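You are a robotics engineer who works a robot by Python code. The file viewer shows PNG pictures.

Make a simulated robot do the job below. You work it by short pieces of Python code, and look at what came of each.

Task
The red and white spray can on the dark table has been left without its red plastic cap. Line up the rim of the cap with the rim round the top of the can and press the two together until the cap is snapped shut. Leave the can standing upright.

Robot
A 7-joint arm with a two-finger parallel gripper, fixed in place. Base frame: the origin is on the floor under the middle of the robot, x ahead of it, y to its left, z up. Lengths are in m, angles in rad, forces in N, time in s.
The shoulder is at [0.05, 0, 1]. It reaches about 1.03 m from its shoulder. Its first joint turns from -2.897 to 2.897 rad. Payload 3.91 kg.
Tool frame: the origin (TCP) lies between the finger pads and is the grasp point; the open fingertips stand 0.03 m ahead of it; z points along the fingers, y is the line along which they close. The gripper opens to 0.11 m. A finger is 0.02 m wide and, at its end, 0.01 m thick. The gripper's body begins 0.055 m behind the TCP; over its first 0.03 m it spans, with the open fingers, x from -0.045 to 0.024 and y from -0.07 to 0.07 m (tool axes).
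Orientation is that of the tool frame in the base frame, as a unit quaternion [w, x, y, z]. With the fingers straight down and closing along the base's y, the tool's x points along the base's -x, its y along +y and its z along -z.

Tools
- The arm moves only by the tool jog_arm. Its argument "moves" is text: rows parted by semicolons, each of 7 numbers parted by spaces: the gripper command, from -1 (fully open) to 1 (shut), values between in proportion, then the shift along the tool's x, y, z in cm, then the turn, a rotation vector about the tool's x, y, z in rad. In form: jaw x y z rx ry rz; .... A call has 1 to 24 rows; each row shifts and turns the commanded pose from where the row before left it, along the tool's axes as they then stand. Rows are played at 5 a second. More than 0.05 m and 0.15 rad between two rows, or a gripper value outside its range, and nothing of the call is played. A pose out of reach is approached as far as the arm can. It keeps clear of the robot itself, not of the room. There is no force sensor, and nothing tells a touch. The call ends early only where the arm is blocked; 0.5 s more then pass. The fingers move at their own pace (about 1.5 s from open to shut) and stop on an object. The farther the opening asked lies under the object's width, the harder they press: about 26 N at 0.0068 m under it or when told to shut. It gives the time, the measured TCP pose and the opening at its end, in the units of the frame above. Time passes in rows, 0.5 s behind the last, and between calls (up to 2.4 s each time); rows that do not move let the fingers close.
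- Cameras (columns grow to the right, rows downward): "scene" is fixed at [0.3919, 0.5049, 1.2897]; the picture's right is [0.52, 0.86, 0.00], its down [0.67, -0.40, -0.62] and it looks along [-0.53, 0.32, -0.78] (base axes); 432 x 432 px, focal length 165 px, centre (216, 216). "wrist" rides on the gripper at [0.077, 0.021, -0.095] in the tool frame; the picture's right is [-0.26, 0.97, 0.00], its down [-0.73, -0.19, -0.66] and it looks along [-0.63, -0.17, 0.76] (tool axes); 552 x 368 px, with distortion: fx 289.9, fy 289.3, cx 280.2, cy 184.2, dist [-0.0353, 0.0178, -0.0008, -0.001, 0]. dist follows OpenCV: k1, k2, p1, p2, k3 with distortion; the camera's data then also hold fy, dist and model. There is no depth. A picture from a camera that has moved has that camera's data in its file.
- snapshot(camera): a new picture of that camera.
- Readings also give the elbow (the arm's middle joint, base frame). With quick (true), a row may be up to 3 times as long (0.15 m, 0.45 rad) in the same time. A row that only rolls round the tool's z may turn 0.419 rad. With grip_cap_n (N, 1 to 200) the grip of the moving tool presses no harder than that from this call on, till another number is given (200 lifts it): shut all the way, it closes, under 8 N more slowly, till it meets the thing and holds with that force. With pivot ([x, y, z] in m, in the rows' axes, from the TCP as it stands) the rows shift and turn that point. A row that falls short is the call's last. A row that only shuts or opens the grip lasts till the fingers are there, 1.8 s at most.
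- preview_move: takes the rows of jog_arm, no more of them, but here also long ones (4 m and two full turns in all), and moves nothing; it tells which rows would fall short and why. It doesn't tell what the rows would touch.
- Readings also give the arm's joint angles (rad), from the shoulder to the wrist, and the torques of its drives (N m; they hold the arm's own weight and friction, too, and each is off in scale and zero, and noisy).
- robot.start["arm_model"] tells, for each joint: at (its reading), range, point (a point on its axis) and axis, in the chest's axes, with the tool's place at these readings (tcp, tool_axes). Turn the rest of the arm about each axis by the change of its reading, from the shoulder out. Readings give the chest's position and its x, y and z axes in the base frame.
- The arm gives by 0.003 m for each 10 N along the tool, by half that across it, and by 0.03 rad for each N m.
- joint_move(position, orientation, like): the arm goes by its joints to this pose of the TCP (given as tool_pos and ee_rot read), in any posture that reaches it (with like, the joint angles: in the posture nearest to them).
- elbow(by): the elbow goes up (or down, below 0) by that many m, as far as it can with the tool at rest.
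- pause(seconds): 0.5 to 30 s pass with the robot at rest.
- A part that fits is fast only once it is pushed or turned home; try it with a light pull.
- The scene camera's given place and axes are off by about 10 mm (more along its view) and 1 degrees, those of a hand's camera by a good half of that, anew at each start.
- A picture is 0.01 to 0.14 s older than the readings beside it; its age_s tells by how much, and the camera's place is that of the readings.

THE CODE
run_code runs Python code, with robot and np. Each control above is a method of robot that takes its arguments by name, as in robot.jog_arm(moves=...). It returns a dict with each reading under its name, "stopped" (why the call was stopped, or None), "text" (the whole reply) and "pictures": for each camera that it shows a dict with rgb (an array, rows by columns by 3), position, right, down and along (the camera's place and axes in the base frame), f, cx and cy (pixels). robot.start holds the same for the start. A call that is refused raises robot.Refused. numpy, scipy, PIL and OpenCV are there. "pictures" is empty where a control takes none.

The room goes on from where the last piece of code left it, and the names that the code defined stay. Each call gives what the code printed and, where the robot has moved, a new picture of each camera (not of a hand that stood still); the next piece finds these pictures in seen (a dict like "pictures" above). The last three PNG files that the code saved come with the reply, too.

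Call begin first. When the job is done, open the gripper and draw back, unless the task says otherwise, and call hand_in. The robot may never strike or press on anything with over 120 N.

Request:
begin()

```text
The code runs in /workdir/runs/start0.
t: 0.0
tool_pos: [-0.1253, 0.4731, 1.0068]
ee_rot: [0.0, 0.0, 1.0, -0.001]
width: 0.1101
joint angles: [-1.796, 0.265, 0.154, 1.881, -0.047, 0.998, 1.97]
joint torques: [0.66, -17.73, 0.46, -7.26, 0.12, 0.06, 0.01]
elbow: [0.0076, 0.1422, 1.3934]
chest position: [-0.0005, -0.0005, 1.0005]
chest axes: [[1.0, 0.0, 0.0], [0.0, 1.0, -0.0001], [0.0, 0.0001, 1.0]]
at 0 s; pictures: scene, wrist
```

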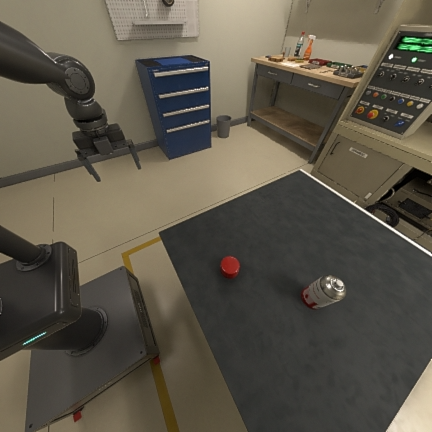

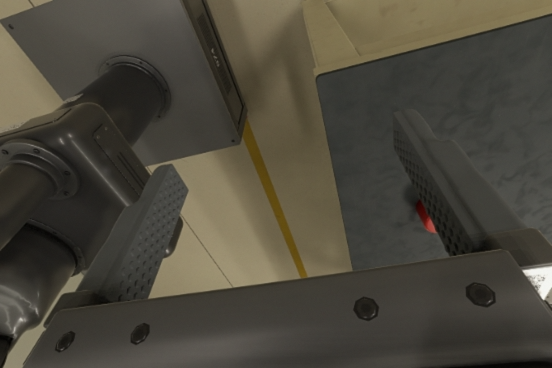

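```python
import numpy as np, cv2
from PIL import Image
s=robot.start
for k,v in s.items():
    if k not in('pictures',): print(k,v)
for c,p in s['pictures'].items():
    print(c,{k:v for k,v in p.items() if k!='rgb'})
im=s['pictures']['scene']['rgb']
Image.fromarray(im[220:340,200:380]).resize((1080,720),Image.BICUBIC).save('z.png')
```

```text
stopped None
text t: 0.0
tool_pos: [-0.1253, 0.4731, 1.0068]
ee_rot: [0.0, 0.0, 1.0, -0.001]
width: 0.1101
joint angles: [-1.796, 0.265, 0.154, 1.881, -0.047, 0.998, 1.97]
joint torques: [0.66, -17.73, 0.46, -7.26, 0.12, 0.06, 0.01]
elbow: [0.0076, 0.1422, 1.3934]
chest position: [-0.0005, -0.0005, 1.0005]
chest axes: [[1.0, 0.0, 0.0], [0.0, 1.0, -0.0001], [0.0, 0.0001, 1.0]]
t 0.0
tool_pos [-0.1253, 0.4731, 1.0068]
ee_rot [0.0, 0.0, 1.0, -0.001]
width 0.1101
joint angles [-1.796, 0.265, 0.154, 1.881, -0.047, 0.998, 1.97]
joint torques [0.66, -17.73, 0.46, -7.26, 0.12, 0.06, 0.01]
elbow [0.0076, 0.1422, 1.3934]
chest position [-0.0005, -0.0005, 1.0005]
chest axes [[1.0, 0.0, 0.0], [0.0, 1.0, -0.0001], [0.0, 0.0001, 1.0]]
arm_model {'at': [-1.79542, 0.26564, 0.15411, 1.88059, -0.04782, 0.99885, 1.96995], 'range': [[-2.86234, 2.86234], [-1.46608, 2.05949], [-2.56563, 2.56563], [0.03491, 2.56563], [-2.86234, 2.86234], [-2.00713, 2.00713], [-3.00197, 3.00197]], 'point': [[0.05, -0.0001, -0.1798], [0.05, -0.0001, 0.0002], [0.0426, 0.0322, 0.1218], [0.0111, 0.1428, 0.3952], [-0.0373, 0.2624, 0.3592], [-0.1262, 0.4732, 0.212], [-0.1262, 0.4732, 0.142]], 'axis': [[0.0, 0.0001, -1.0], [-0.9749, -0.2228, 0.0], [-0.0585, 0.2558, 0.965], [-0.9304, -0.3645, 0.0402], [-0.3269, 0.7748, -0.5412], [-0.9213, -0.3888, 0.0], [-0.0001, 0.0001, -1.0]], 'slides': [False, False, False, False, False, False, False], 'tcp': [-0.1262, 0.4732, 0.007], 'tool_axes':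 [[-1.0, -0.0001, 0.0001], [-0.0001, 1.0, 0.0001], [-0.0001, 0.0001, -1.0]]}
scene {'position': array([0.3919, 0.5049, 1.2897]), 'right': array([0.5158, 0.8567, 0.    ]), 'down': array([ 0.6702, -0.4035, -0.6229]), 'along': array([-0.5336,  0.3213, -0.7823]), 'f': 164.7, 'cx': 216.0, 'cy': 216.0, 'age_s': 0.069}
wrist {'position': array([-0.2043,  0.4938,  1.1007]), 'right': array([ 0.2572,  0.9663, -0.0016]), 'down': array([ 0.7296, -0.193 ,  0.6561]), 'along': array([ 0.6338, -0.17  , -0.7547]), 'f': 289.9, 'cx': 280.2, 'cy': 184.2, 'fy': 289.3, 'dist': array([-0.0353,  0.0178, -0.0008, -0.001 ,  0.    ]), 'model': 'radial', 'age_s': 0.048}
at 0 s; pictures: z.png
```

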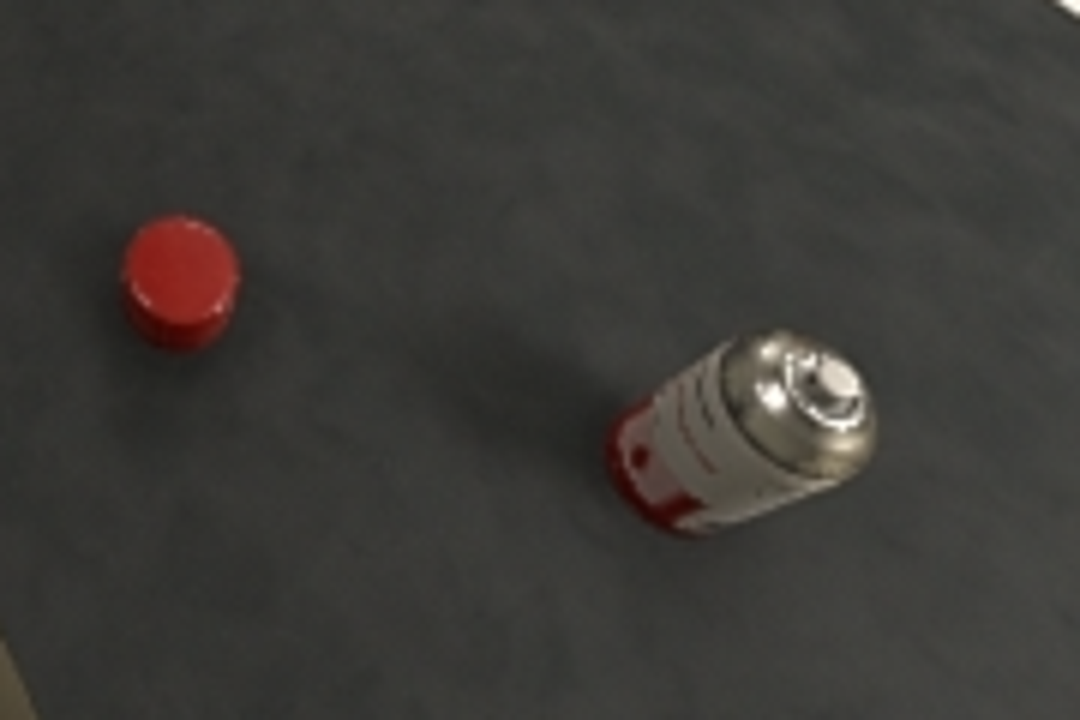

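```python
from scipy.spatial.transform import Rotation as Rot
def ray(p,u,v):
    if 'dist' in p:
        K=np.array([[p['f'],0,p['cx']],[0,p['fy'],p['cy']],[0,0,1]])
        x,y=cv2.undistortPoints(np.array([[[u,v]]],float),K,np.array(p['dist']))[0,0]
    else:
        x,y=(u-p['cx'])/p['f'],(v-p['cy'])/p['f']
    d=x*np.array(p['right'])+y*np.array(p['down'])+np.array(p['along'])
    return np.array(p['position']),d/np.linalg.norm(d)
def proj(p,X):
    X=np.atleast_2d(X)-np.array(p['position'])
    c=np.stack([X@p['right'],X@p['down'],X@p['along']],1)
    x=c[:,0]/c[:,2];y=c[:,1]/c[:,2]
    if 'dist' in p:
        k1,k2,p1,p2,k3=p['dist'];r2=x*x+y*y
        g=1+k1*r2+k2*r2*r2+k3*r2**3
        x,y=x*g+2*p1*x*y+p2*(r2+2*x*x), y*g+p1*(r2+2*y*y)+2*p2*x*y
    return np.stack([p['f']*x+p['cx'],p.get('fy',p['f'])*y+p['cy']],1)
def tri(rs):
    A=np.zeros((3,3));b=np.zeros(3)
    for o,d in rs:
        M=np.eye(3)-np.outer(d,d);A+=M;b+=M@o
    X=np.linalg.solve(A,b)
    return X,[np.linalg.norm(np.cross(X-o,d)) for o,d in rs]
def onz(p,u,v,z):
    o,d=ray(p,u,v);return o+d*(z-o[2])/d[2]
S0=s['pictures']['scene'];W0=s['pictures']['wrist']
print(tri([ray(S0,159,232),ray(W0,316,76)]))
print(tri([ray(S0,230,265),ray(W0,430,214)]))
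for z in (0.7,0.75,0.8,0.85):
    print(z,onz(S0,230,265,z+0.04),onz(S0,313,298,z),onz(S0,159,232,z),onz(S0,301,170,z))
```

```text
(array([-0.05201139,  0.49879597,  0.7116446 ]), [np.float64(0.0037674912668459785), np.float64(0.0037674912668457456)])
(array([0.2295886 , 0.65685973, 0.74783251]), [np.float64(0.0014750277789831827), np.float64(0.0014750277789832734)])
0.7 [0.22694569 0.6606016  0.74      ] [0.44796225 0.84225847 0.7       ] [-0.0607955   0.49483262  0.7       ] [-0.04876562  1.35420325  0.7       ]
0.75 [0.24194972 0.64643919 0.79      ] [0.44320879 0.81365423 0.75      ] [-0.02241196  0.49568622  0.75      ] [-0.01140208  1.28219178  0.75      ]
0.8 [0.25695375 0.63227677 0.84      ] [0.43845534 0.78504998 0.8       ] [0.01597158 0.49653982 0.8       ] [0.02596147 1.21018032 0.8       ]
0.85 [0.27195778 0.61811435 0.89      ] [0.43370188 0.75644573 0.85      ] [0.05435513 0.49739343 0.85      ] [0.06332501 1.13816885 0.85      ]
at 0 s; pictures: none, as the robot has not moved
```

```python
def q2R(q): return Rot.from_quat([q[1],q[2],q[3],q[0]]).as_matrix()
def R2q(R):
    q=Rot.from_matrix(R).as_quat(); return [float(q[3]),float(q[0]),float(q[1]),float(q[2])]
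def ori(az,t,up=False,roll=0):
    az=np.radians(az);t=np.radians(t)
    a=np.array([np.cos(az),np.sin(az),0]);ez=np.array([0,0,1.])
    z=a*np.sin(t)-ez*np.cos(t); x=(a*np.cos(t)+ez*np.sin(t))*(1 if up else -1)
    R=np.stack([x,np.cross(z,x),z],1)
    return R@Rot.from_euler('z',roll,degrees=True).as_matrix()
ST={'p':np.array(s['tool_pos']),'R':q2R(s['ee_rot']),'jaw':-1,'last':s}
def rows_to(p,R,jaw=None,step=0.03,astep=0.12,p0=None,R0=None,n=None):
    p0=ST['p'] if p0 is None else p0; R0=ST['R'] if R0 is None else R0
    jaw=ST['jaw'] if jaw is None else jaw
    p=np.array(p,float)
    rv=Rot.from_matrix(R0.T@R).as_rotvec()
    if n is None: n=int(max(1,np.ceil(np.linalg.norm(p-p0)/step),np.ceil(np.linalg.norm(rv)/astep)))
    rows=[];Rc=R0
    for i in range(n):
        d=Rc.T@(p-p0)/n*100
        rows.append('%.4f %.4f %.4f %.4f %.6f %.6f %.6f'%(jaw,*d,*(rv/n)))
        Rc=Rc@Rot.from_rotvec(rv/n).as_matrix()
    return rows
def show(r):
    p=np.array(r['tool_pos']);R=q2R(r['ee_rot'])
    print('t',r['t'],'pos',p,'err mm',np.round((p-ST['p'])*1000,1),'rot err',np.round(Rot.from_matrix(R@ST['R'].T).as_rotvec(),4),'w',r['width'],'stopped',r['stopped'])
    print('  q',r['joint angles'],'tau',r['joint torques'],'elbow',r['elbow'])
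def go(p,R=None,jaw=None,step=0.03,astep=0.12,quiet=False,**kw):
    R=ST['R'] if R is None else R
    rows=rows_to(p,R,jaw,step,astep)
    if jaw is not None: ST['jaw']=jaw
    for i in range(0,len(rows),24):
        r=robot.jog_arm(moves=';'.join(rows[i:i+24]),**kw)
        if r['stopped']: 
            print('STOP',r['text']); ST['p']=np.array(r['tool_pos']);ST['R']=q2R(r['ee_rot']);ST['last']=r; return r
    ST['p']=np.array(p,float);ST['R']=R;ST['last']=r
    if not quiet: show(r)
    return r
def prev(p,R,**k):
    r=robot.preview_move(moves=';'.join(rows_to(p,R,n=1,**k)));print(r['text'])
prev([0.17,0.50,0.95],ori(72,10))
for t in (35,40,45,50):
    print(t);prev([0.447,0.836,0.95],ori(64.6,t))
prev([0.447,0.836,0.95],ori(64.6,45,True))
```

```text
every row is in reach
35
every row is in reach
40
every row is in reach
45
every row is in reach
50
every row is in reach
every row is in reach
at 0 s; pictures: scene, wrist
```

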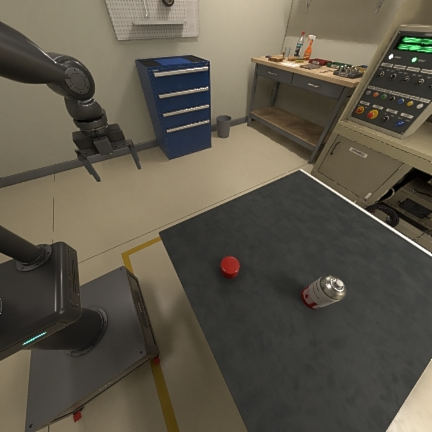

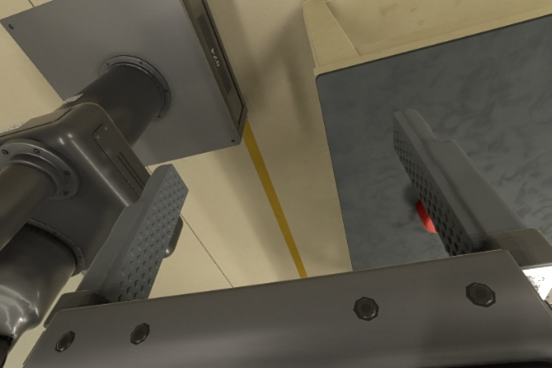

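```python
V=[]
def grab(name):
    w=robot.snapshot(camera='wrist')['pictures']['wrist']
    sc=robot.snapshot(camera='scene')['pictures']['scene']
    r=ST['last']
    d={'name':name,'w':w,'s':sc,'p':np.array(r['tool_pos']),'R':q2R(r['ee_rot']),'pc':ST['p'].copy(),'Rc':ST['R'].copy(),'width':r['width']}
    V.append(d);print('view',len(V)-1,name);return d
go([0.17,0.56,0.95],ori(60,15))
d=grab('v0')
Image.fromarray(d['w']['rgb']).resize((1104,736),Image.BICUBIC).save('w.png')
```

```text
t 2.7 pos [0.1704 0.562  0.951 ] err mm [0.4 2.  1. ] rot err [0.003  0.0016 0.0015] w 0.1101 stopped None
  q [-1.239, 0.384, 0.183, 1.892, -0.264, 0.637, 0.548] tau [0.28, -20.22, 0.57, -6.62, -0.12, -0.27, 0.04] elbow [0.1058, 0.1838, 1.3743]
view 0 v0
at 3 s; pictures: scene, wrist, w.png
```

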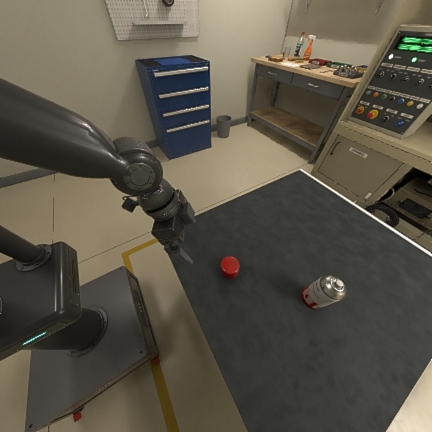

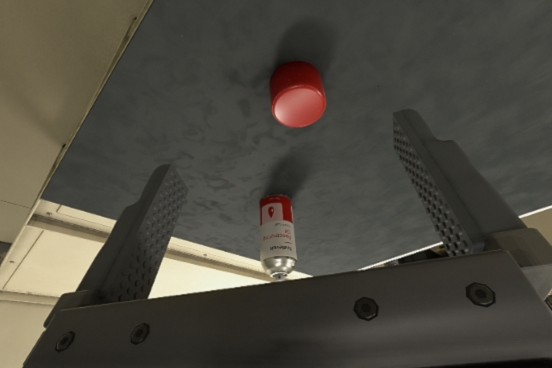

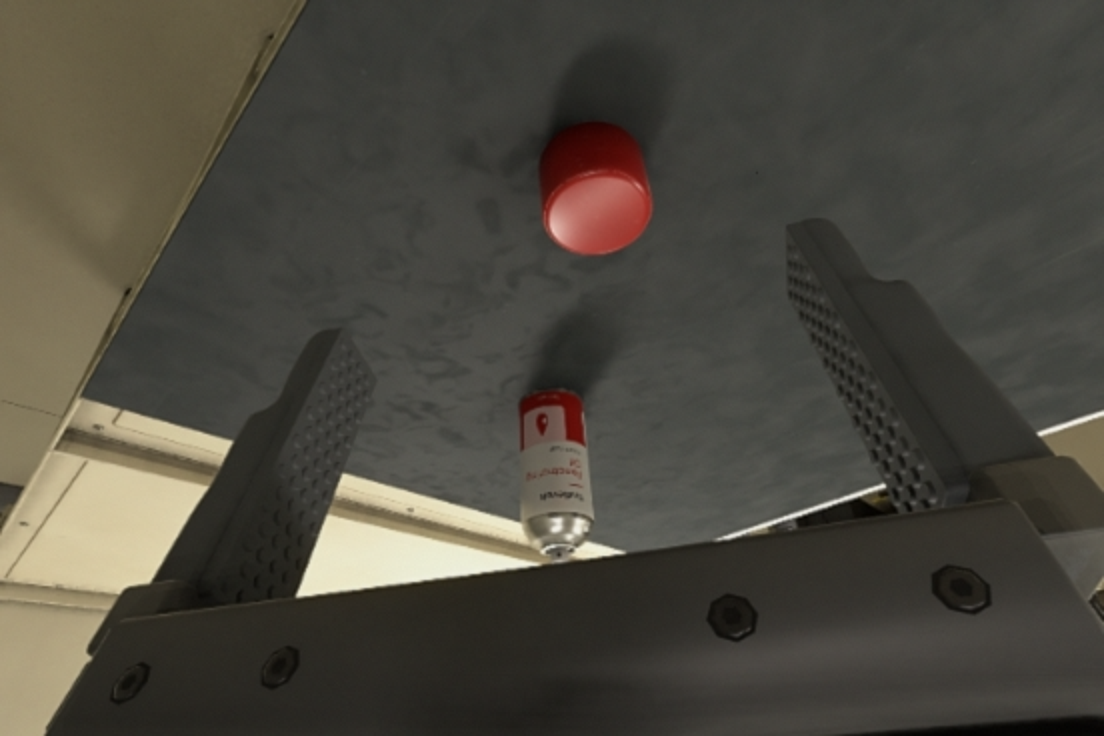

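```python
go([0.21,0.63,0.83],ori(70,5));grab('c1')
go([0.20,0.66,0.83],ori(0,0));grab('c2')
go([0.25,0.63,0.83],ori(130,5));grab('c3')
go([0.19,0.60,0.81],ori(60,35));grab('c4')
def sheet(ids,name='sh.png',key='w',cols=2):
    ims=[V[i][key]['rgb'] for i in ids]
    while len(ims)%cols: ims.append(np.zeros_like(ims[0]))
    Image.fromarray(np.vstack([np.hstack(ims[i:i+cols]) for i in range(0,len(ims),cols)])).save(name)
sheet([1,2,3,4])
```

```text
t 4.2 pos [0.2108 0.6291 0.8299] err mm [ 0.8 -0.9 -0.1] rot err [0.0013 0.0051 0.0006] w 0.1101 stopped None
  q [-1.173, 0.757, 0.215, 1.585, -0.227, 0.737, 0.265] tau [0.36, -27.4, 1.55, -6.17, 0.07, -0.08, 0.04] elbow [0.1656, 0.2979, 1.2779]
view 1 c1
t 6.8 pos [0.198  0.6607 0.8296] err mm [-2.   0.7 -0.4] rot err [-0.002  0.     0.002] w 0.1101 stopped None
  q [-1.393, 0.84, -0.068, 1.398, 0.061, 0.908, 1.307] tau [0.78, -28.98, -0.28, -6.86, 0.2, 0.1, -0.02] elbow [0.1131, 0.3323, 1.25]
view 2 c2
t 11.1 pos [0.249  0.6316 0.8291] err mm [-1.   1.6 -0.9] rot err [-0.0012 -0.0007  0.0027] w 0.1101 stopped None
  q [-0.906, 0.853, 0.518, 1.504, -0.415, 0.85, -0.742] tau [0.89, -27.07, 3.84, -6.36, 0.06, -0.05, 0.03] elbow [0.2436, 0.2794, 1.2502]
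view 3 c3
t 14.0 pos [0.1897 0.6018 0.8101] err mm [-0.3  1.8  0.1] rot err [ 0.0037  0.0009 -0.0008] w 0.1101 stopped None
  q [-1.745, 0.686, -0.407, 2.014, -0.016, -0.08, 0.469] tau [0.93, -22.69, -2.7, -4.73, 0.03, -0.52, -0.03] elbow [0.0137, 0.2917, 1.3]
view 4 c4
at 14 s; pictures: scene, wrist, sh.png
```

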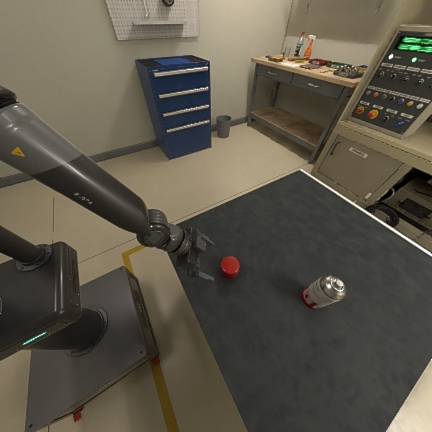

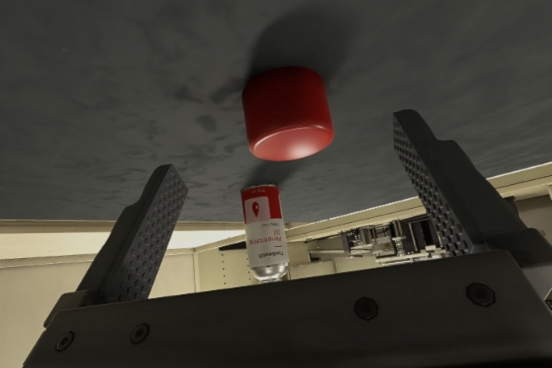

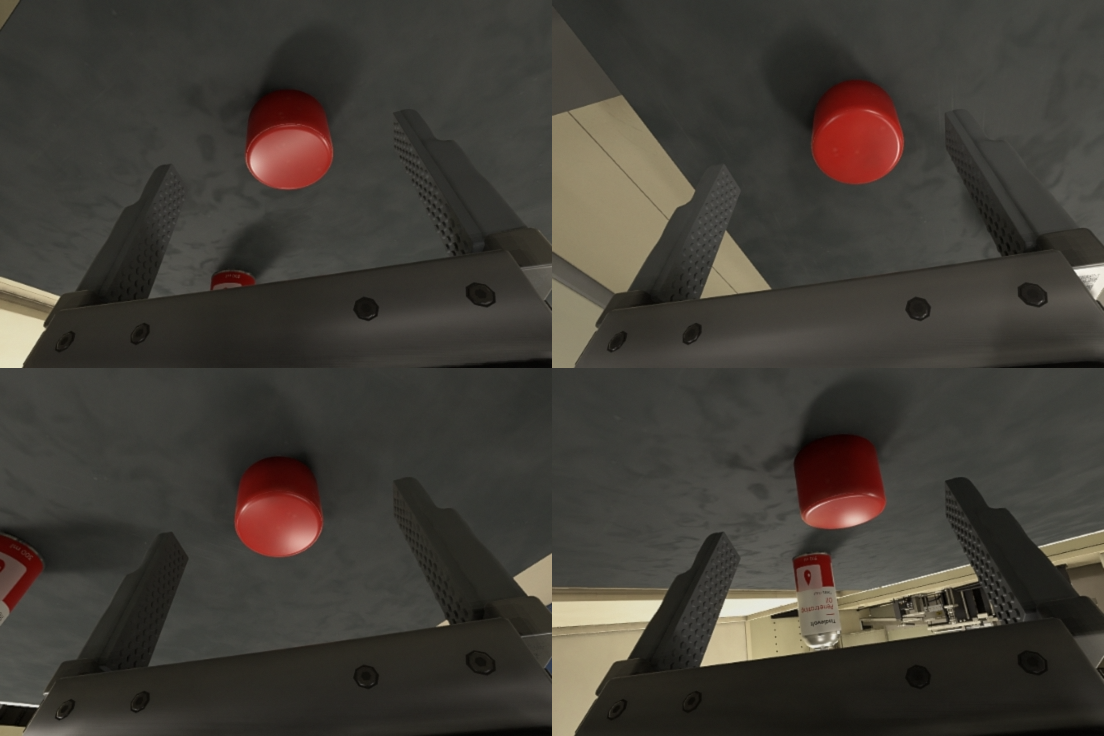

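```python
go([0.25,0.66,0.90],ori(60,40),quiet=True)
go([0.38,0.745,0.90],ori(55,45));grab('k1')
go([0.425,0.745,0.93],ori(85,40));grab('k2')
go([0.36,0.79,0.93],ori(30,40));grab('k3')
go([0.405,0.77,0.98],ori(60,28));grab('k4')
sheet([5,6,7,8])
```

```text
t 17.0 pos [0.3804 0.7458 0.8992] err mm [ 0.4  0.8 -0.8] rot err [-0.0035  0.0016  0.0019] w 0.1101 stopped None
  q [-1.37, 0.836, -0.274, 1.412, -0.063, 0.155, 0.36] tau [0.3, -30.08, -2.52, -7.25, 0.01, -0.7, 0.05] elbow [0.1277, 0.326, 1.2549]
view 5 k1
t 18.6 pos [0.4249 0.7452 0.9307] err mm [-0.1  0.2  0.7] rot err [ 0.0027 -0.0005  0.0013] w 0.1101 stopped None
  q [-0.745, 0.918, 0.534, 1.216, -0.194, 0.449, -0.387] tau [0.69, -29.94, 4.82, -7.26, 0.18, -0.49, 0.01] elbow [0.2977, 0.2541, 1.2262]
view 6 k2
t 20.7 pos [0.3585 0.7898 0.9287] err mm [-1.5 -0.2 -1.3] rot err [ 0.0008  0.0012 -0.0002] w 0.1101 stopped None
  q [-1.524, 1.004, -0.468, 1.014, -0.168, 0.684, 0.942] tau [0.58, -32.22, -4.24, -7.21, -0.52, -0.33, 0.01] elbow [0.0864, 0.3724, 1.1969]
view 7 k3
t 22.6 pos [0.4035 0.7696 0.981 ] err mm [-1.5 -0.4  1. ] rot err [-0.0008 -0.0012 -0.0031] w 0.1101 stopped None
  q [-1.155, 0.906, -0.01, 0.929, -0.061, 0.824, 0.138] tau [0.52, -32.22, -0.11, -8.38, 0.02, -0.35, 0.04] elbow [0.1925, 0.3261, 1.2264]
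view 8 k4
at 23 s; pictures: scene, wrist, sh.png
```

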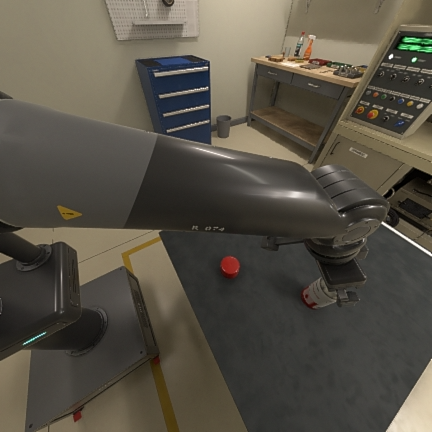

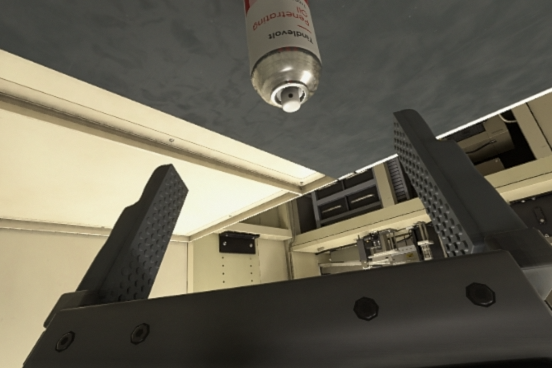

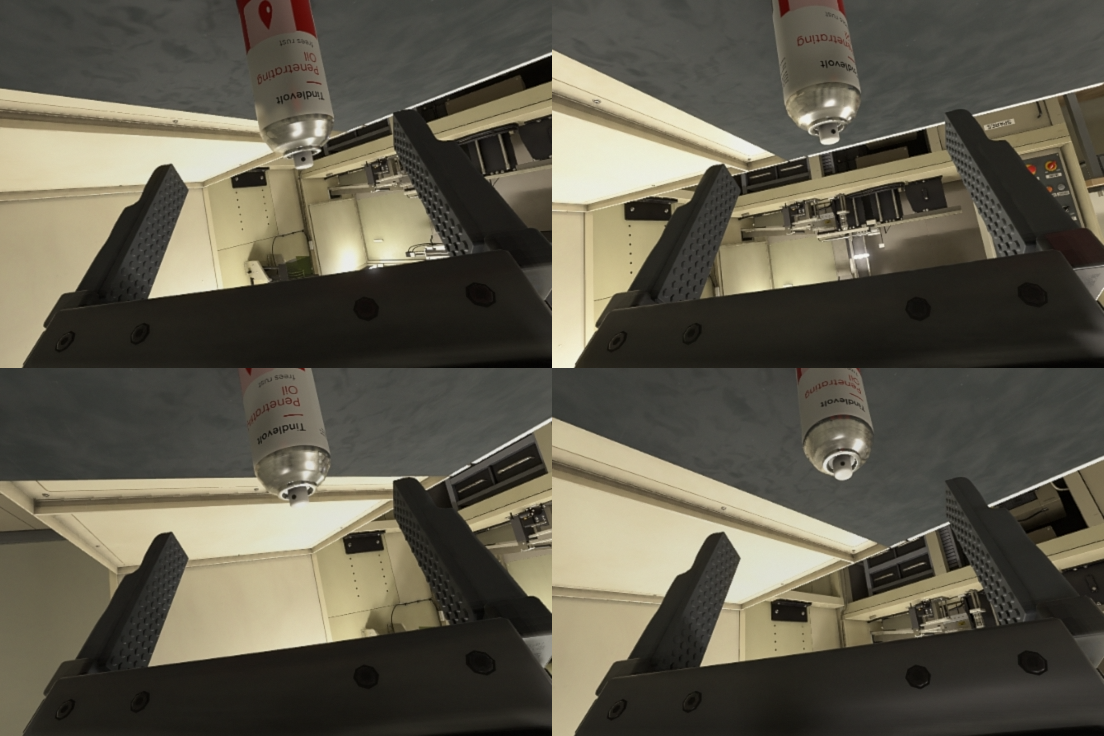

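```python
def crop(img,c,h=50,k=6,flip=False):
    u,v=int(round(c[0])),int(round(c[1]))
    im=Image.fromarray(img).crop((u-h,v-h,u+h,v+h)).resize((2*h*k,2*h*k),Image.BICUBIC)
    return np.array(im)
cs={5:(297,135),6:(272,115),7:(292,105),8:(287,82)}
ims=[crop(V[i]['w']['rgb'],cs[i]) for i in cs]
Image.fromarray(np.vstack([np.hstack(ims[:2]),np.hstack(ims[2:])])).save('z.png')
print(tri([ray(V[5]['w'],303,167),ray(V[6]['w'],277,141),ray(V[7]['w'],298,133),ray(V[8]['w'],291,106)]))
for d in V:
    w=d['w'];Rc=np.stack([w['right'],w['down'],w['along']],1)
    print(np.round(d['R'].T@(w['position']-d['p']),4),np.round(Rot.from_matrix(d['R'].T@Rc).as_rotvec(),4),'|',np.round(d['Rc'].T@(w['position']-d['pc']),4))
```

```text
(array([0.4473784 , 0.8474572 , 0.87728993]), [np.float64(0.0009097930329515128), np.float64(0.0008921007688419912), np.float64(0.0035479202393599485), np.float64(0.0022607891671931977)])
[ 0.078   0.0213 -0.0925] [-0.4985 -0.653   1.7471] | [ 0.076   0.0217 -0.0929]
[ 0.0768  0.0206 -0.0941] [-0.5003 -0.6514  1.7444] | [ 0.0773  0.019  -0.0942]
[ 0.0779  0.0227 -0.0943] [-0.5005 -0.6532  1.7454] | [ 0.0799  0.0234 -0.0939]
[ 0.0766  0.0205 -0.0954] [-0.5007 -0.6513  1.742 ] | [ 0.0748  0.0199 -0.0945]
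[ 0.0782  0.0207 -0.0949] [-0.498  -0.6522  1.7438] | [ 0.0772  0.0219 -0.094 ]
[ 0.0785  0.023  -0.0943] [-0.4999 -0.6523  1.7419] | [ 0.0781  0.0229 -0.0934]
[ 0.0774  0.0211 -0.0937] [-0.501  -0.65    1.7418] | [ 0.0771  0.0211 -0.0939]
[ 0.0762  0.0219 -0.0952] [-0.498  -0.6505  1.742 ] | [ 0.0781  0.0225 -0.0951]
[ 0.076   0.0218 -0.0936] [-0.5    -0.6502  1.7419] | [ 0.0764  0.0233 -0.095 ]
at 23 s; pictures: z.png
```

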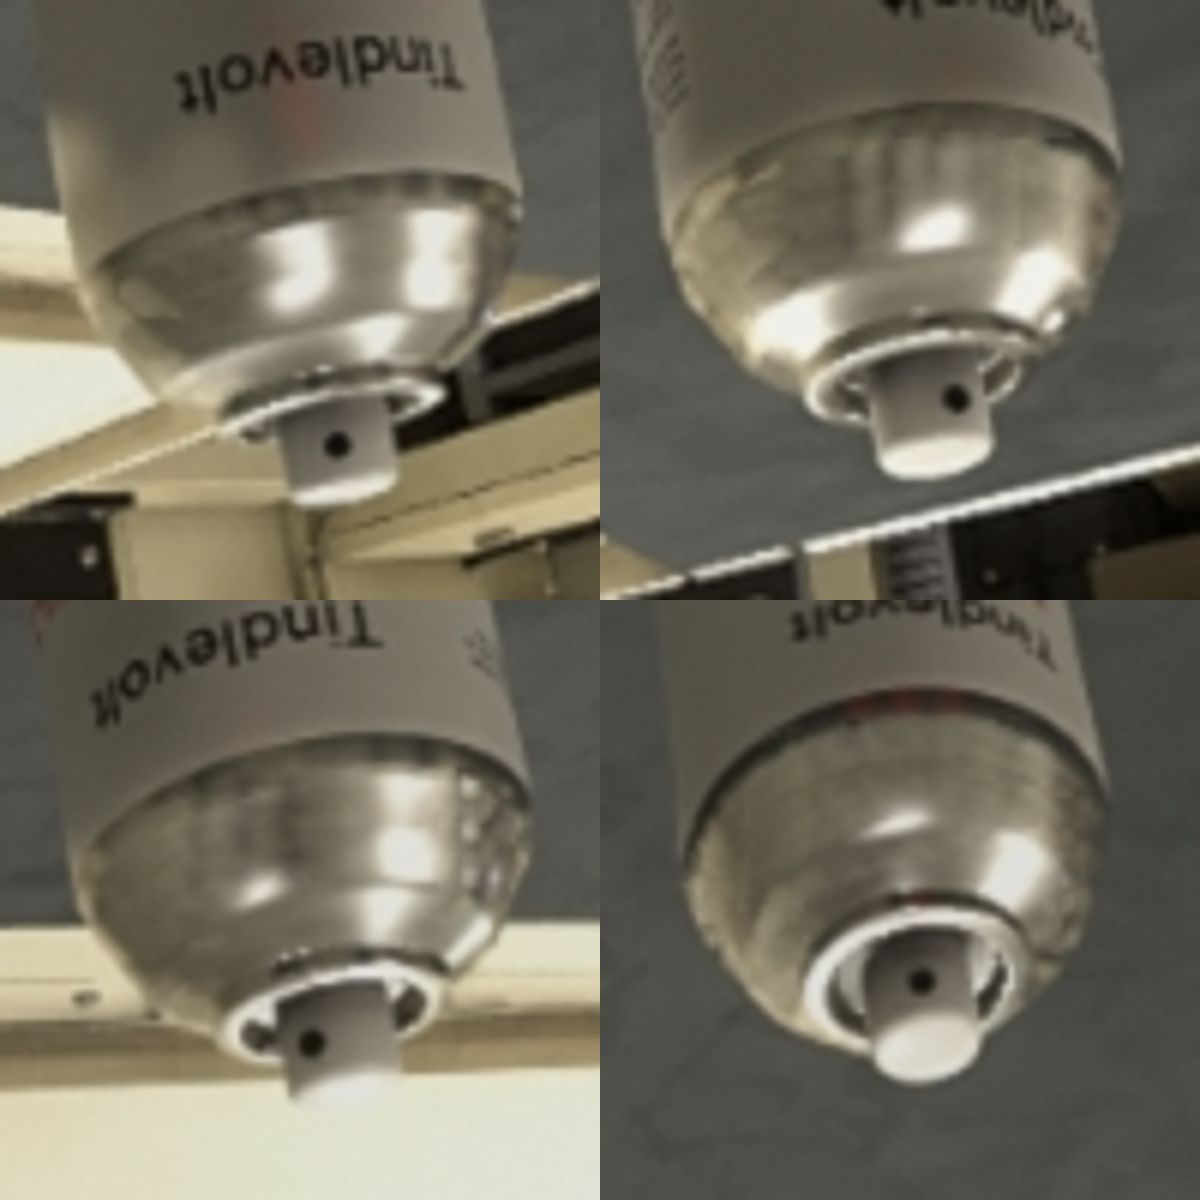

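```python
from scipy.optimize import least_squares
from scipy import ndimage as ndi
def red_contour(img,seed):
    f=img.astype(float)
    red=f[...,0]-0.5*(f[...,1]+f[...,2])
    m=(red>10)&(f[...,0]>1.25*f[...,1])
    lab,n=ndi.label(m); m=ndi.binary_fill_holes(lab==lab[seed[1],seed[0]])
    c=max(cv2.findContours(m.astype(np.uint8),cv2.RETR_EXTERNAL,cv2.CHAIN_APPROX_NONE)[0],key=len)[:,0,:].astype(float)
    cs_=ndi.gaussian_filter1d(c,3,axis=0,mode='wrap')
    t=np.roll(cs_,-1,0)-np.roll(cs_,1,0);nn=np.stack([t[:,1],-t[:,0]],1);nn/=np.linalg.norm(nn,axis=1)[:,None]
    if np.mean(np.sum(nn*(cs_-cs_.mean(0)),1))<0: nn=-nn
    ss=np.arange(-4,4.01,0.1);out=[]
    for p,n_ in zip(cs_[::3],nn[::3]):
        P=p+ss[:,None]*n_
        g=np.stack([ndi.map_coordinates(f[...,k],[P[:,1],P[:,0]],order=3,prefilter=False) for k in range(3)],1)
        pr=g[:,0]-0.5*(g[:,1]+g[:,2])
        dp=-np.gradient(pr);i=np.argmax(dp[8:-8])+8
        lo=max(i-15,0);hi=min(i+16,len(ss));w=np.clip(dp[lo:hi]-0.3*dp[i],0,None)
        out.append(p+n_*np.sum(w*ss[lo:hi])/w.sum())
    return np.array(out)
seeds={0:(297,80),1:(290,110),2:(305,110),3:(280,110),4:(287,100)}
CC={i:red_contour(V[i]['w']['rgb'],seeds[i]) for i in seeds}
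ims=[]
for i in CC:
    c=CC[i].mean(0).round();im=crop(V[i]['w']['rgb'],c,60,4).copy()
    for p in CC[i]: cv2.circle(im,tuple(((p-c+60+.5)*4-.5).round().astype(int)),1,(0,255,0),-1)
    ims.append(im)
ims.append(ims[0]*0)
Image.fromarray(np.vstack([np.hstack(ims[:3]),np.hstack(ims[3:])])).save('z.png')
im=V[0]['w']['rgb'];im=(255*(im/255.)**0.7).astype(np.uint8)
Image.fromarray(np.hstack([crop(im,(168,190),40,8),crop(im,(412,135),40,8)])).save('z2.png')
```

```text
at 23 s; pictures: z.png, z2.png
```

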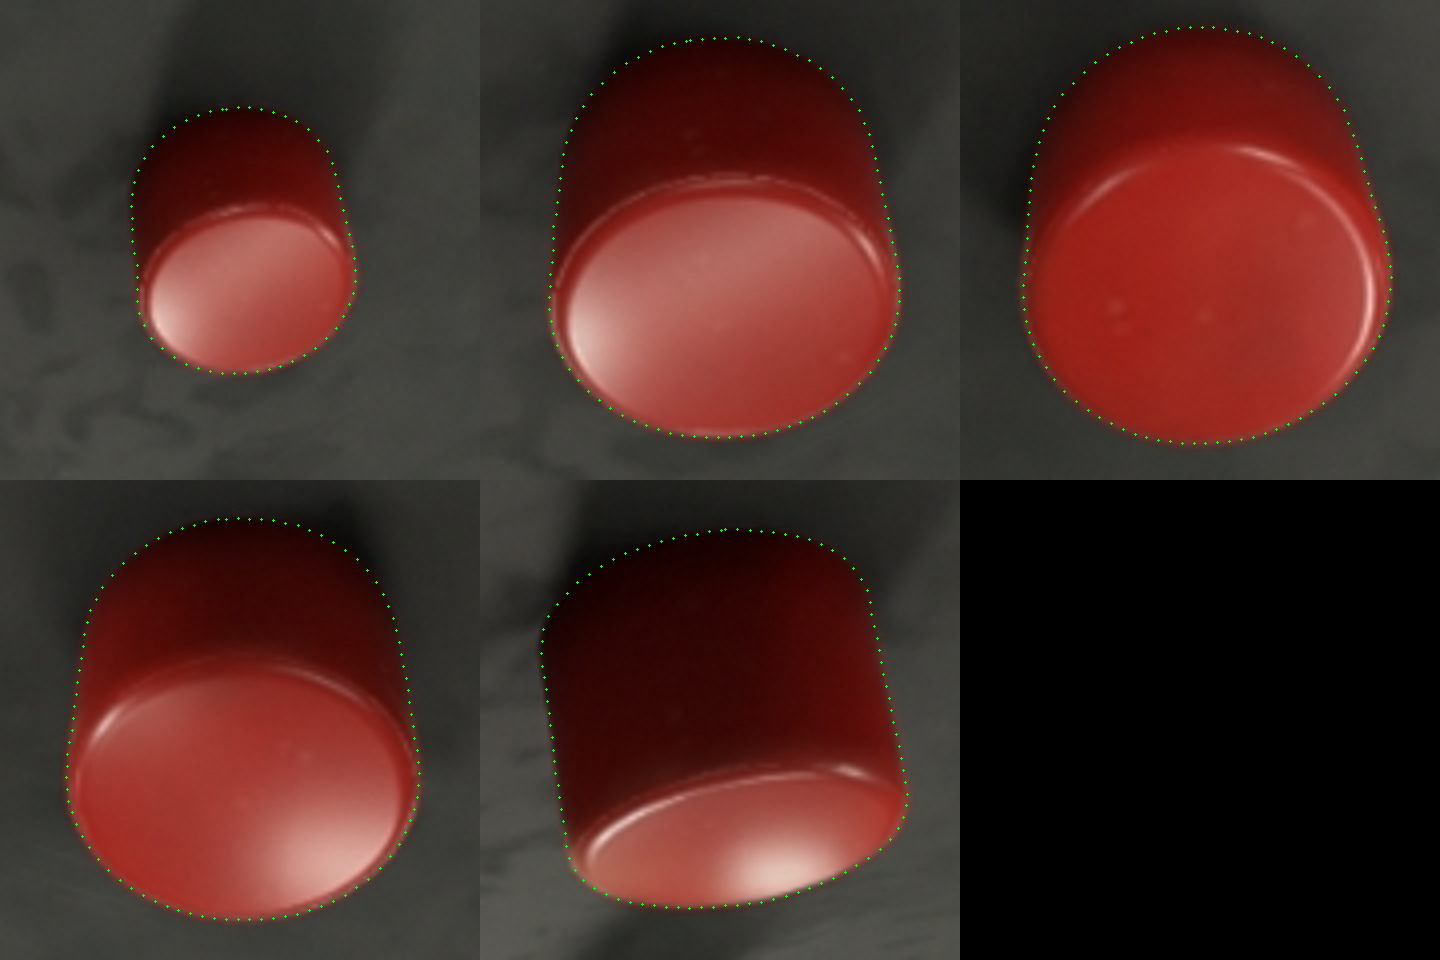

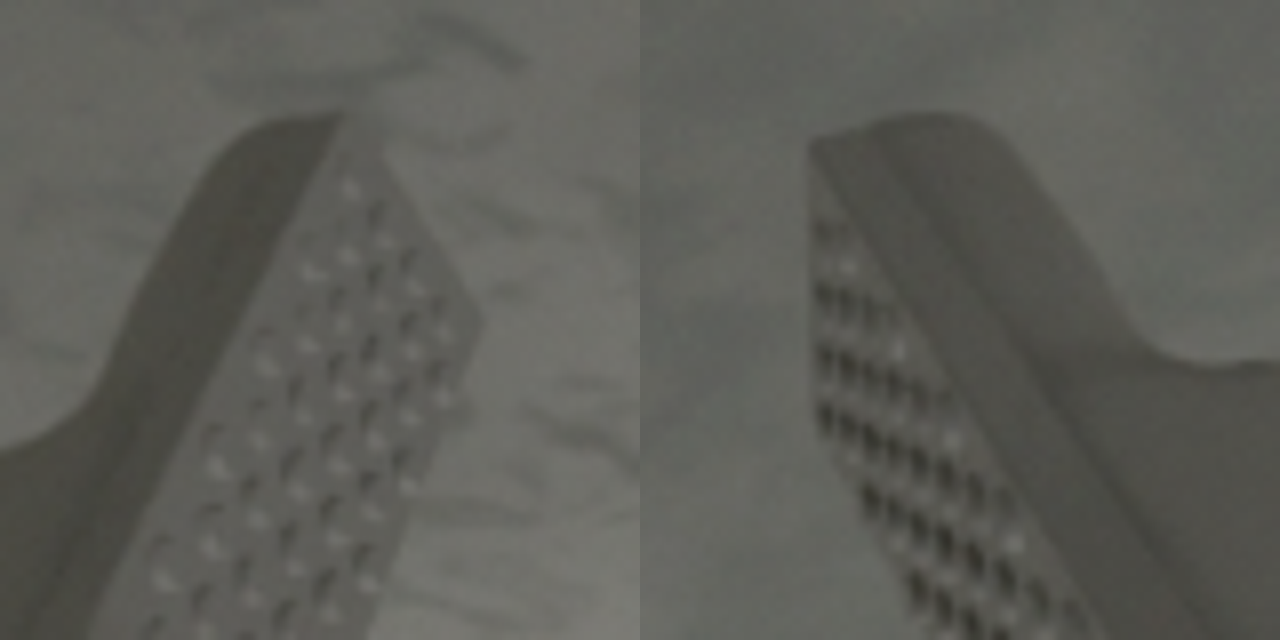

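```python
K=np.array([[289.9,0,280.2],[0,289.3,184.2],[0,0,1]]);DI=np.array(W0['dist'])
def und(uv):
    x=cv2.undistortPoints(np.array(uv,float).reshape(-1,1,2),K,DI)[:,0]
    d=np.c_[x,np.ones(len(x))];return d/np.linalg.norm(d,axis=1)[:,None]
RC0=Rot.from_matrix([d['R'].T@np.stack([d['w']['right'],d['w']['down'],d['w']['along']],1) for d in V]).mean().as_matrix()
PC0=np.array([0.0772,0.0214,-0.0945])
def meanpose(d):
    w=d['w'];Rw=np.stack([w['right'],w['down'],w['along']],1)@RC0.T
    R=Rot.from_matrix([Rw,d['R'],d['Rc']]).mean().as_matrix()
    return (d['p']+d['pc']+w['position']-R@PC0)/3,R
for d in V: d['pm'],d['Rm']=meanpose(d)
def c2p(i,x,y,q): # crop coords -> pixel
    return (cs[i][0]-50+(x-600*(q%2))/6-.5,cs[i][1]-50+(y-600*(q//2))/6-.5)
def dark_blob(img,c):
    u,v=int(round(c[0])),int(round(c[1]));g=img[v-4:v+5,u-4:u+5].astype(float).mean(2)
    yy,xx=np.mgrid[-4:5,-4:5];w=np.clip(g.min()+0.5*(np.median(g)-g.min())-g,0,None)*(xx**2+yy**2<10)
    return (u+(w*xx).sum()/w.sum(),v+(w*yy).sum()/w.sum())
hole={i:dark_blob(V[i]['w']['rgb'],c2p(i,*xy,q)) for q,(i,xy) in enumerate(zip((5,6,7,8),((337,444),(956,398),(311,1043),(920,981))))}
print(hole)
# features
sift=cv2.SIFT_create(contrastThreshold=0.02)
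mask=np.full((368,552),255,np.uint8)
cv2.fillPoly(mask,[np.array([(0,368),(35,300),(120,195),(160,155),(180,158),(198,190),(160,285),(435,250),(385,150),(385,105),(420,100),(465,135),(552,220),(552,368)])],0)
def feats(d):
    g=cv2.cvtColor(d['w']['rgb'],cv2.COLOR_RGB2GRAY);g=cv2.createCLAHE(3,(4,4)).apply(g)
    k,de=sift.detectAndCompute(g,mask);d['kp']=np.array([x.pt for x in k])-0.25;d['de']=de
for d in V: feats(d)
def matches(i,j):
    a,b=V[i],V[j];m=cv2.BFMatcher().knnMatch(a['de'],b['de'],k=2)
    m=[x for x,y in m if x.distance<0.7*y.distance]
    if not m: return None
    da=und(a['kp'][[x.queryIdx for x in m]]);db=und(b['kp'][[x.trainIdx for x in m]])
    A=da@(a['Rm']@RC0).T;B=db@(b['Rm']@RC0).T;t=b['pm']+b['Rm']@PC0-a['pm']-a['Rm']@PC0;t/=np.linalg.norm(t)
    e=np.sum(np.cross(t,A)*B,1)/np.sqrt(np.sum(np.cross(t,A)**2,1)+np.sum(np.cross(t,B)**2,1))
    ok=(np.abs(e)<0.025)&((A-B)@t>-0.02)
    return da[ok],db[ok]
MM={}
for i in range(len(V)):
    for j in range(i+1,len(V)):
        m=matches(i,j)
        if m is not None and len(m[0])>=8: MM[i,j]=m
print({k:len(v[0]) for k,v in MM.items()})
def cap_sd(o,D,c,ax,R,H,fr,R2=None):
    # angular signed distance of rays to rounded cylinder; c = bottom centre
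    R2=R if R2 is None else R2
    t0=D@(c+ax*H/2-o)
    def f(t):
        P=o+D*t[:,None]-c;h=P@ax;r=np.linalg.norm(P-h[:,None]*ax,axis=1)-(R2-R)*h/H
        ff=np.where(h>H/2,fr,0.0005)
        a=r-R+ff;b=np.abs(h-H/2)-H/2+ff
        return np.hypot(np.maximum(a,0),np.maximum(b,0))+np.minimum(np.maximum(a,b),0)-ff
    lo=t0-0.06;hi=t0+0.06
    for _ in range(45):
        m1=lo+(hi-lo)*.382;m2=lo+(hi-lo)*.618;s_=f(m1)<f(m2)
        hi=np.where(s_,m2,hi);lo=np.where(s_,lo,m1)
    t=(lo+hi)/2;return f(t)/t*290
CD={i:und(CC[i]) for i in CC}
FP=np.array([[.01,-.055,.03],[-.01,-.055,.03],[.01,.055,.03],[-.01,.055,.03]]);FD=und([(171,163.3),(188.1,189.3),(392.5,112),(393.4,148.3)])
ez=np.array([0,0,1.])
def cams(x,n):
    pc=PC0+x[:3];Rc=Rot.from_rotvec(x[3:6]).as_matrix()@RC0;out=[]
    for i in range(n):
        e=x[20+6*i:26+6*i];R=Rot.from_rotvec(e[3:]).as_matrix()@V[i]['Rm']
        out.append((V[i]['pm']+e[:3]+R@pc,R@Rc))
    return pc,Rc,out
def res(x,wf=1,parts=False):
    n=(len(x)-20)//6;pc,Rc,C=cams(x,n);r={}
    r['prior']=np.r_[x[:3]/0.005,x[3:6]/0.01,(x[20:].reshape(-1,6)/np.array([.0006]*3+[.0015]*3)).ravel(),x[16:18]/0.001,x[18:20]]
    r['cap']=np.concatenate([cap_sd(C[i][0],CD[i]@C[i][1].T,x[6:9],ez,x[9],x[10],x[11],x[12])/0.6 for i in CD])
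    r['hole']=np.concatenate([((lambda v:v/np.linalg.norm(v))(C[i][1].T@(x[13:16]-C[i][0]))-und([hole[i]])[0])*290/0.3 for i in hole])
    v=(FP+np.array([[x[16],0,x[17]],[-x[16],0,x[17]]]*2)-pc)@Rc;r['fin']=((v/np.linalg.norm(v,axis=1)[:,None]-FD)*290/0.8*wf).ravel()
    ee=[]
    for (i,j),(da,db) in MM.items():
        A=da@C[i][1].T;B=db@C[j][1].T;t=C[j][0]-C[i][0];t/=np.linalg.norm(t)
        e=np.sum(np.cross(t,A)*B,1)/np.sqrt(np.sum(np.cross(t,A)**2,1)+np.sum(np.cross(t,B)**2,1))*290/0.5
        ee.append(np.sign(e)*np.sqrt(np.log1p(e*e)))
    r['f']=np.concatenate(ee)
    return r if parts else np.concatenate(list(r.values()))
x0=np.zeros(20+6*len(V));x0[6:16]=[0.23,0.66,0.71,0.026,0.048,0.003,0.026,0.444,0.842,0.872]
for wf in (0,1):
    so=least_squares(res,x0,args=(wf,),x_scale=0.001,diff_step=None,max_nfev=25)
    x=so.x;sd=np.sqrt(np.diag(np.linalg.inv(so.jac.T@so.jac)))
    print('he',np.round(x[:6],4),'sd',np.round(sd[:6],4));print('cap',np.round(x[6:13],4),np.round(sd[6:13],4),'hole',np.round(x[13:18],4),np.round(sd[13:16],4))
    print({k:round(float(np.sqrt(np.mean(v**2))),2) for k,v in res(x,1,True).items()})
    x0=x
```

```text
{5: (np.float64(302.72290502793294), np.float64(158.68379888268157)), 6: (np.float64(280.8499546690843), np.float64(130.93064369900273)), 7: (np.float64(293.449900464499), np.float64(128.41937624419376)), 8: (np.float64(290.093949044586), np.float64(95.0732484076433))}
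{(0, 1): 34, (0, 4): 8, (0, 5): 12, (0, 7): 10, (4, 5): 10, (4, 6): 19, (5, 6): 38, (5, 7): 22, (5, 8): 30, (6, 7): 17, (6, 8): 61, (7, 8): 17}
he [0.0025 0.003  0.0018 0.0073 0.0123 0.0045] sd [0.0008 0.0006 0.0013 0.0019 0.0024 0.0022]
cap [0.2298 0.6707 0.7114 0.0324 0.0461 0.0052 0.0318] [0.0004 0.0005 0.0014 0.0002 0.0004 0.0007 0.0002] hole [0.4409 0.8405 0.8669 0.     0.    ] [0.0007 0.0008 0.0011]
{'prior': 0.46, 'cap': 0.26, 'hole': 0.19, 'fin': 2.79, 'f': 0.75}
he [0.0024 0.0021 0.0038 0.0068 0.0114 0.0042] sd [0.0005 0.0004 0.0009 0.0018 0.0024 0.002 ]
cap [0.2304 0.6704 0.7108 0.0322 0.0458 0.0051 0.0316] [0.0004 0.0004 0.0009 0.0001 0.0004 0.0007 0.0001] hole [ 4.416e-01  8.404e-01  8.660e-01 -3.000e-04 -1.100e-03] [0.0006 0.0007 0.0007]
{'prior': 0.55, 'cap': 0.26, 'hole': 0.21, 'fin': 0.58, 'f': 0.75}
at 23 s; pictures: none, as the robot has not moved
```

```python
XB=x.copy();PC,RC,CAM=cams(XB,len(V))
def mk(o,R): return {'position':o,'right':R[:,0],'down':R[:,1],'along':R[:,2],'f':289.9,'fy':289.3,'cx':280.2,'cy':184.2,'dist':DI}
def circ(c,r,n=120,a0=0,a1=360):
    a=np.radians(np.linspace(a0,a1,n));return np.array(c)+r*np.c_[np.cos(a),np.sin(a),0*a]
# hand-picked points in the 6x crops
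rim={5:[(100,262),(160,228),(240,199),(330,180),(420,172),(480,178),(515,195)],
     6:[(690,195),(740,155),(820,118),(920,101),(1010,107),(1080,133),(1112,165)],
     7:[(95,850),(150,802),(240,757),(350,733),(440,740),(500,767),(526,798)],
     8:[(692,845),(730,780),(810,713),(920,686),(1010,703),(1075,752),(1103,805)]}
side={5:[(47,100),(62,200),(492,40),(515,170)],6:[(638,60),(657,190),(1100,30),(1118,140)],7:[(38,660),(65,820),(505,640),(526,760)],8:[(662,660),(675,800),(1090,640),(1106,760)]}
def rcan(y):
    r=[]
    for q,i in enumerate((5,6,7,8)):
        o,R=CAM[i]
        D=und([c2p(i,*p,q) for p in rim[i]])@R.T
        P=np.array(proj(mk(o,R),circ([y[0],y[1],y[2]],y[3],3000)))
        for p in rim[i]: r.append(np.min(np.linalg.norm(P-np.array(c2p(i,*p,q)),axis=1)))
        D=und([c2p(i,*p,q) for p in side[i]])@R.T;D2=D[:,:2]/np.linalg.norm(D[:,:2],axis=1)[:,None];v=y[:2]-o[:2]
        r+=list((np.abs(D2[:,0]*v[1]-D2[:,1]*v[0])-y[3])/0.25*290)
    return np.array(r)
so=least_squares(rcan,[0.4455,0.847,0.83,0.032],x_scale=0.001,diff_step=1e-4);print(so.x,np.round(so.fun,1))
CAN=so.x.copy()
def overlay(img,cam,curves,c,h=50,k=6):
    im=crop(img,c,h,k).copy();c=np.round(c)
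    for P,col in curves:
        for p in proj(cam,P): cv2.circle(im,tuple(((p-c+h+.5)*k-.5).round().astype(int).tolist()),1,col,-1)
    return im
cv=[(circ(CAN[:3],CAN[3]),(0,255,0)),(circ([*CAN[:2],0.8735],0.0075,30),(255,0,0)),(circ([*CAN[:2],0.859],0.015,50),(0,0,255))]
ims=[overlay(V[i]['w']['rgb'],mk(*CAM[i]),cv,cs[i]) for i in cs]
Image.fromarray(np.vstack([np.hstack(ims[:2]),np.hstack(ims[2:])])).save('z.png')
```

```text
[0.4474523  0.84727681 0.8369519  0.03201367] [ 0.1  0.1  0.1  0.1  0.2  0.   0.4 -0.4  0.   0.5 -0.1  0.2  0.5  1.1
  0.9  0.2  0.6  1.   0.3  0.2  1.   0.4  0.4  0.5  0.2  0.6  0.1  1.1
  1.3  0.4  0.2  0.8 -0.   1.   1.5  0.1  0.6  0.   1.3  1.3  0.2  0.2
  2.7  0.8]
at 23 s; pictures: z.png
```

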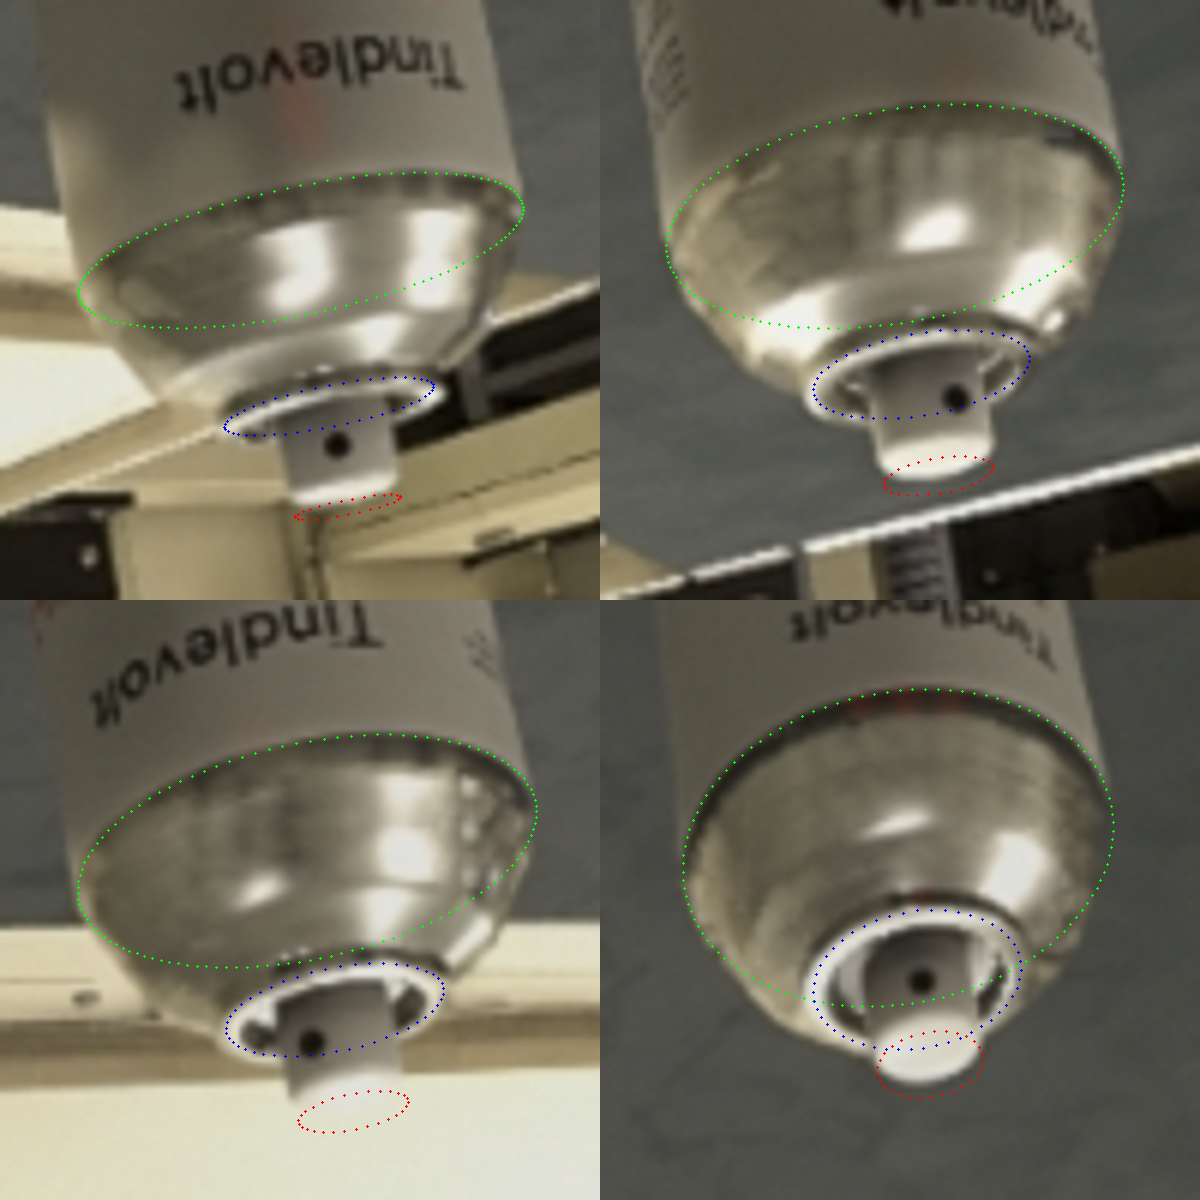

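```python
CAP=XB[6:9].copy();TILT=42;RG=ori(65,TILT)
GH=0.026;GZ=0.011
pg=CAP+ez*GH-RG[:,2]*GZ
off=pg-CAP;print(pg,off)
for z in (0.825,0.84,0.90):
    prev(np.array([CAN[0],CAN[1],z])+off,RG)
go([0.30,0.69,0.95],RG,quiet=True)
go(pg+ez*0.06);grab('pre')
```

```text
[0.22727745 0.66370981 0.74500298] [-0.00311065 -0.00667082  0.03417459]
every row is in reach
every row is in reach
every row is in reach
t 26.2 pos [0.2249 0.6646 0.8046] err mm [-2.4  0.9 -0.4] rot err [ 0.0017 -0.0045 -0.0067] w 0.1101 stopped None
  q [-1.611, 0.775, -0.323, 1.859, -0.023, -0.175, 0.351] tau [0.77, -25.0, -2.76, -5.64, 0.28, -0.54, 0.02] elbow [0.0509, 0.3249, 1.2728]
view 9 pre
at 26 s; pictures: scene, wrist
```

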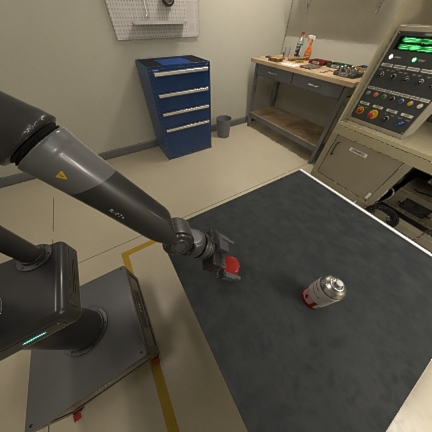

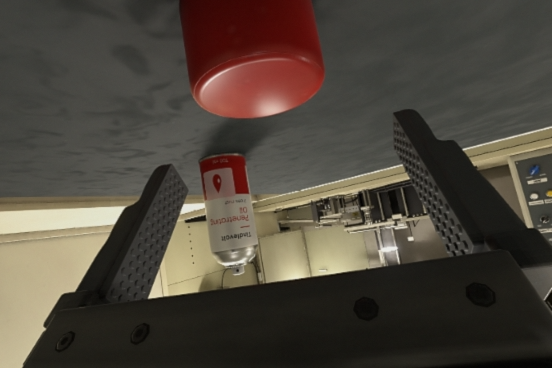

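```python
go(pg+ez*0.015,step=0.015,quiet=True)
go(pg,step=0.008);d=grab('at')
def camof(d):
    p,R=meanpose(d);d['pm'],d['Rm']=p,R;return p+R@PC,R@RC
CR,CH,CF,CR2=XB[9:13]
def fitcap(d,seed,sel=None,free_tilt=False,c0=None):
    C=red_contour(d['w']['rgb'],seed);C=C[(C[:,1]>5)]
    if sel is not None: C=C[sel(C)]
    o,R=camof(d);D=und(C)@R.T
    c0=d['pm']-off if c0 is None else c0
    def f(y):
        ax=np.array([y[3],y[4],1]);ax/=np.linalg.norm(ax)
        return np.r_[cap_sd(o,D,y[:3],ax,CR,CH,CF,CR2),y[3:5]*(0.1 if free_tilt else 3000)]
    so=least_squares(f,np.r_[c0,0,0],x_scale=[.001]*3+[.02]*2,loss='cauchy',f_scale=0.7)
    return so.x,C,so.fun[:-2]
y,C,r=fitcap(d,(290,150))
print(y,'in tool',d['Rm'].T@(y[:3]+ez*GH-d['pm']),np.median(np.abs(r)))
im=cv2.resize(d['w']['rgb'],None,fx=2,fy=2,interpolation=cv2.INTER_CUBIC)
for p,e in zip(C,r): cv2.circle(im,tuple((p*2+.5).round().astype(int).tolist()),1,(0,255,0) if abs(e)<1 else (0,100,255),-1)
Image.fromarray(im).save('w.png')
```

```text
t 28.2 pos [0.2275 0.6664 0.746 ] err mm [0.2 2.7 1. ] rot err [-0.001  -0.0017 -0.0044] w 0.1101 stopped None
  q [-1.597, 0.894, -0.307, 1.829, 0.002, -0.262, 0.354] tau [0.91, -26.57, -2.63, -4.79, 0.31, -0.66, 0.01] elbow [0.052, 0.3498, 1.2312]
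view 10 at
[2.30475047e-01 6.70439442e-01 7.09487409e-01 1.66203295e-05
 5.43592834e-05] in tool [ 0.00223378 -0.00098216  0.01183431] 0.2691851018115757
at 28 s; pictures: scene, wrist, w.png
```

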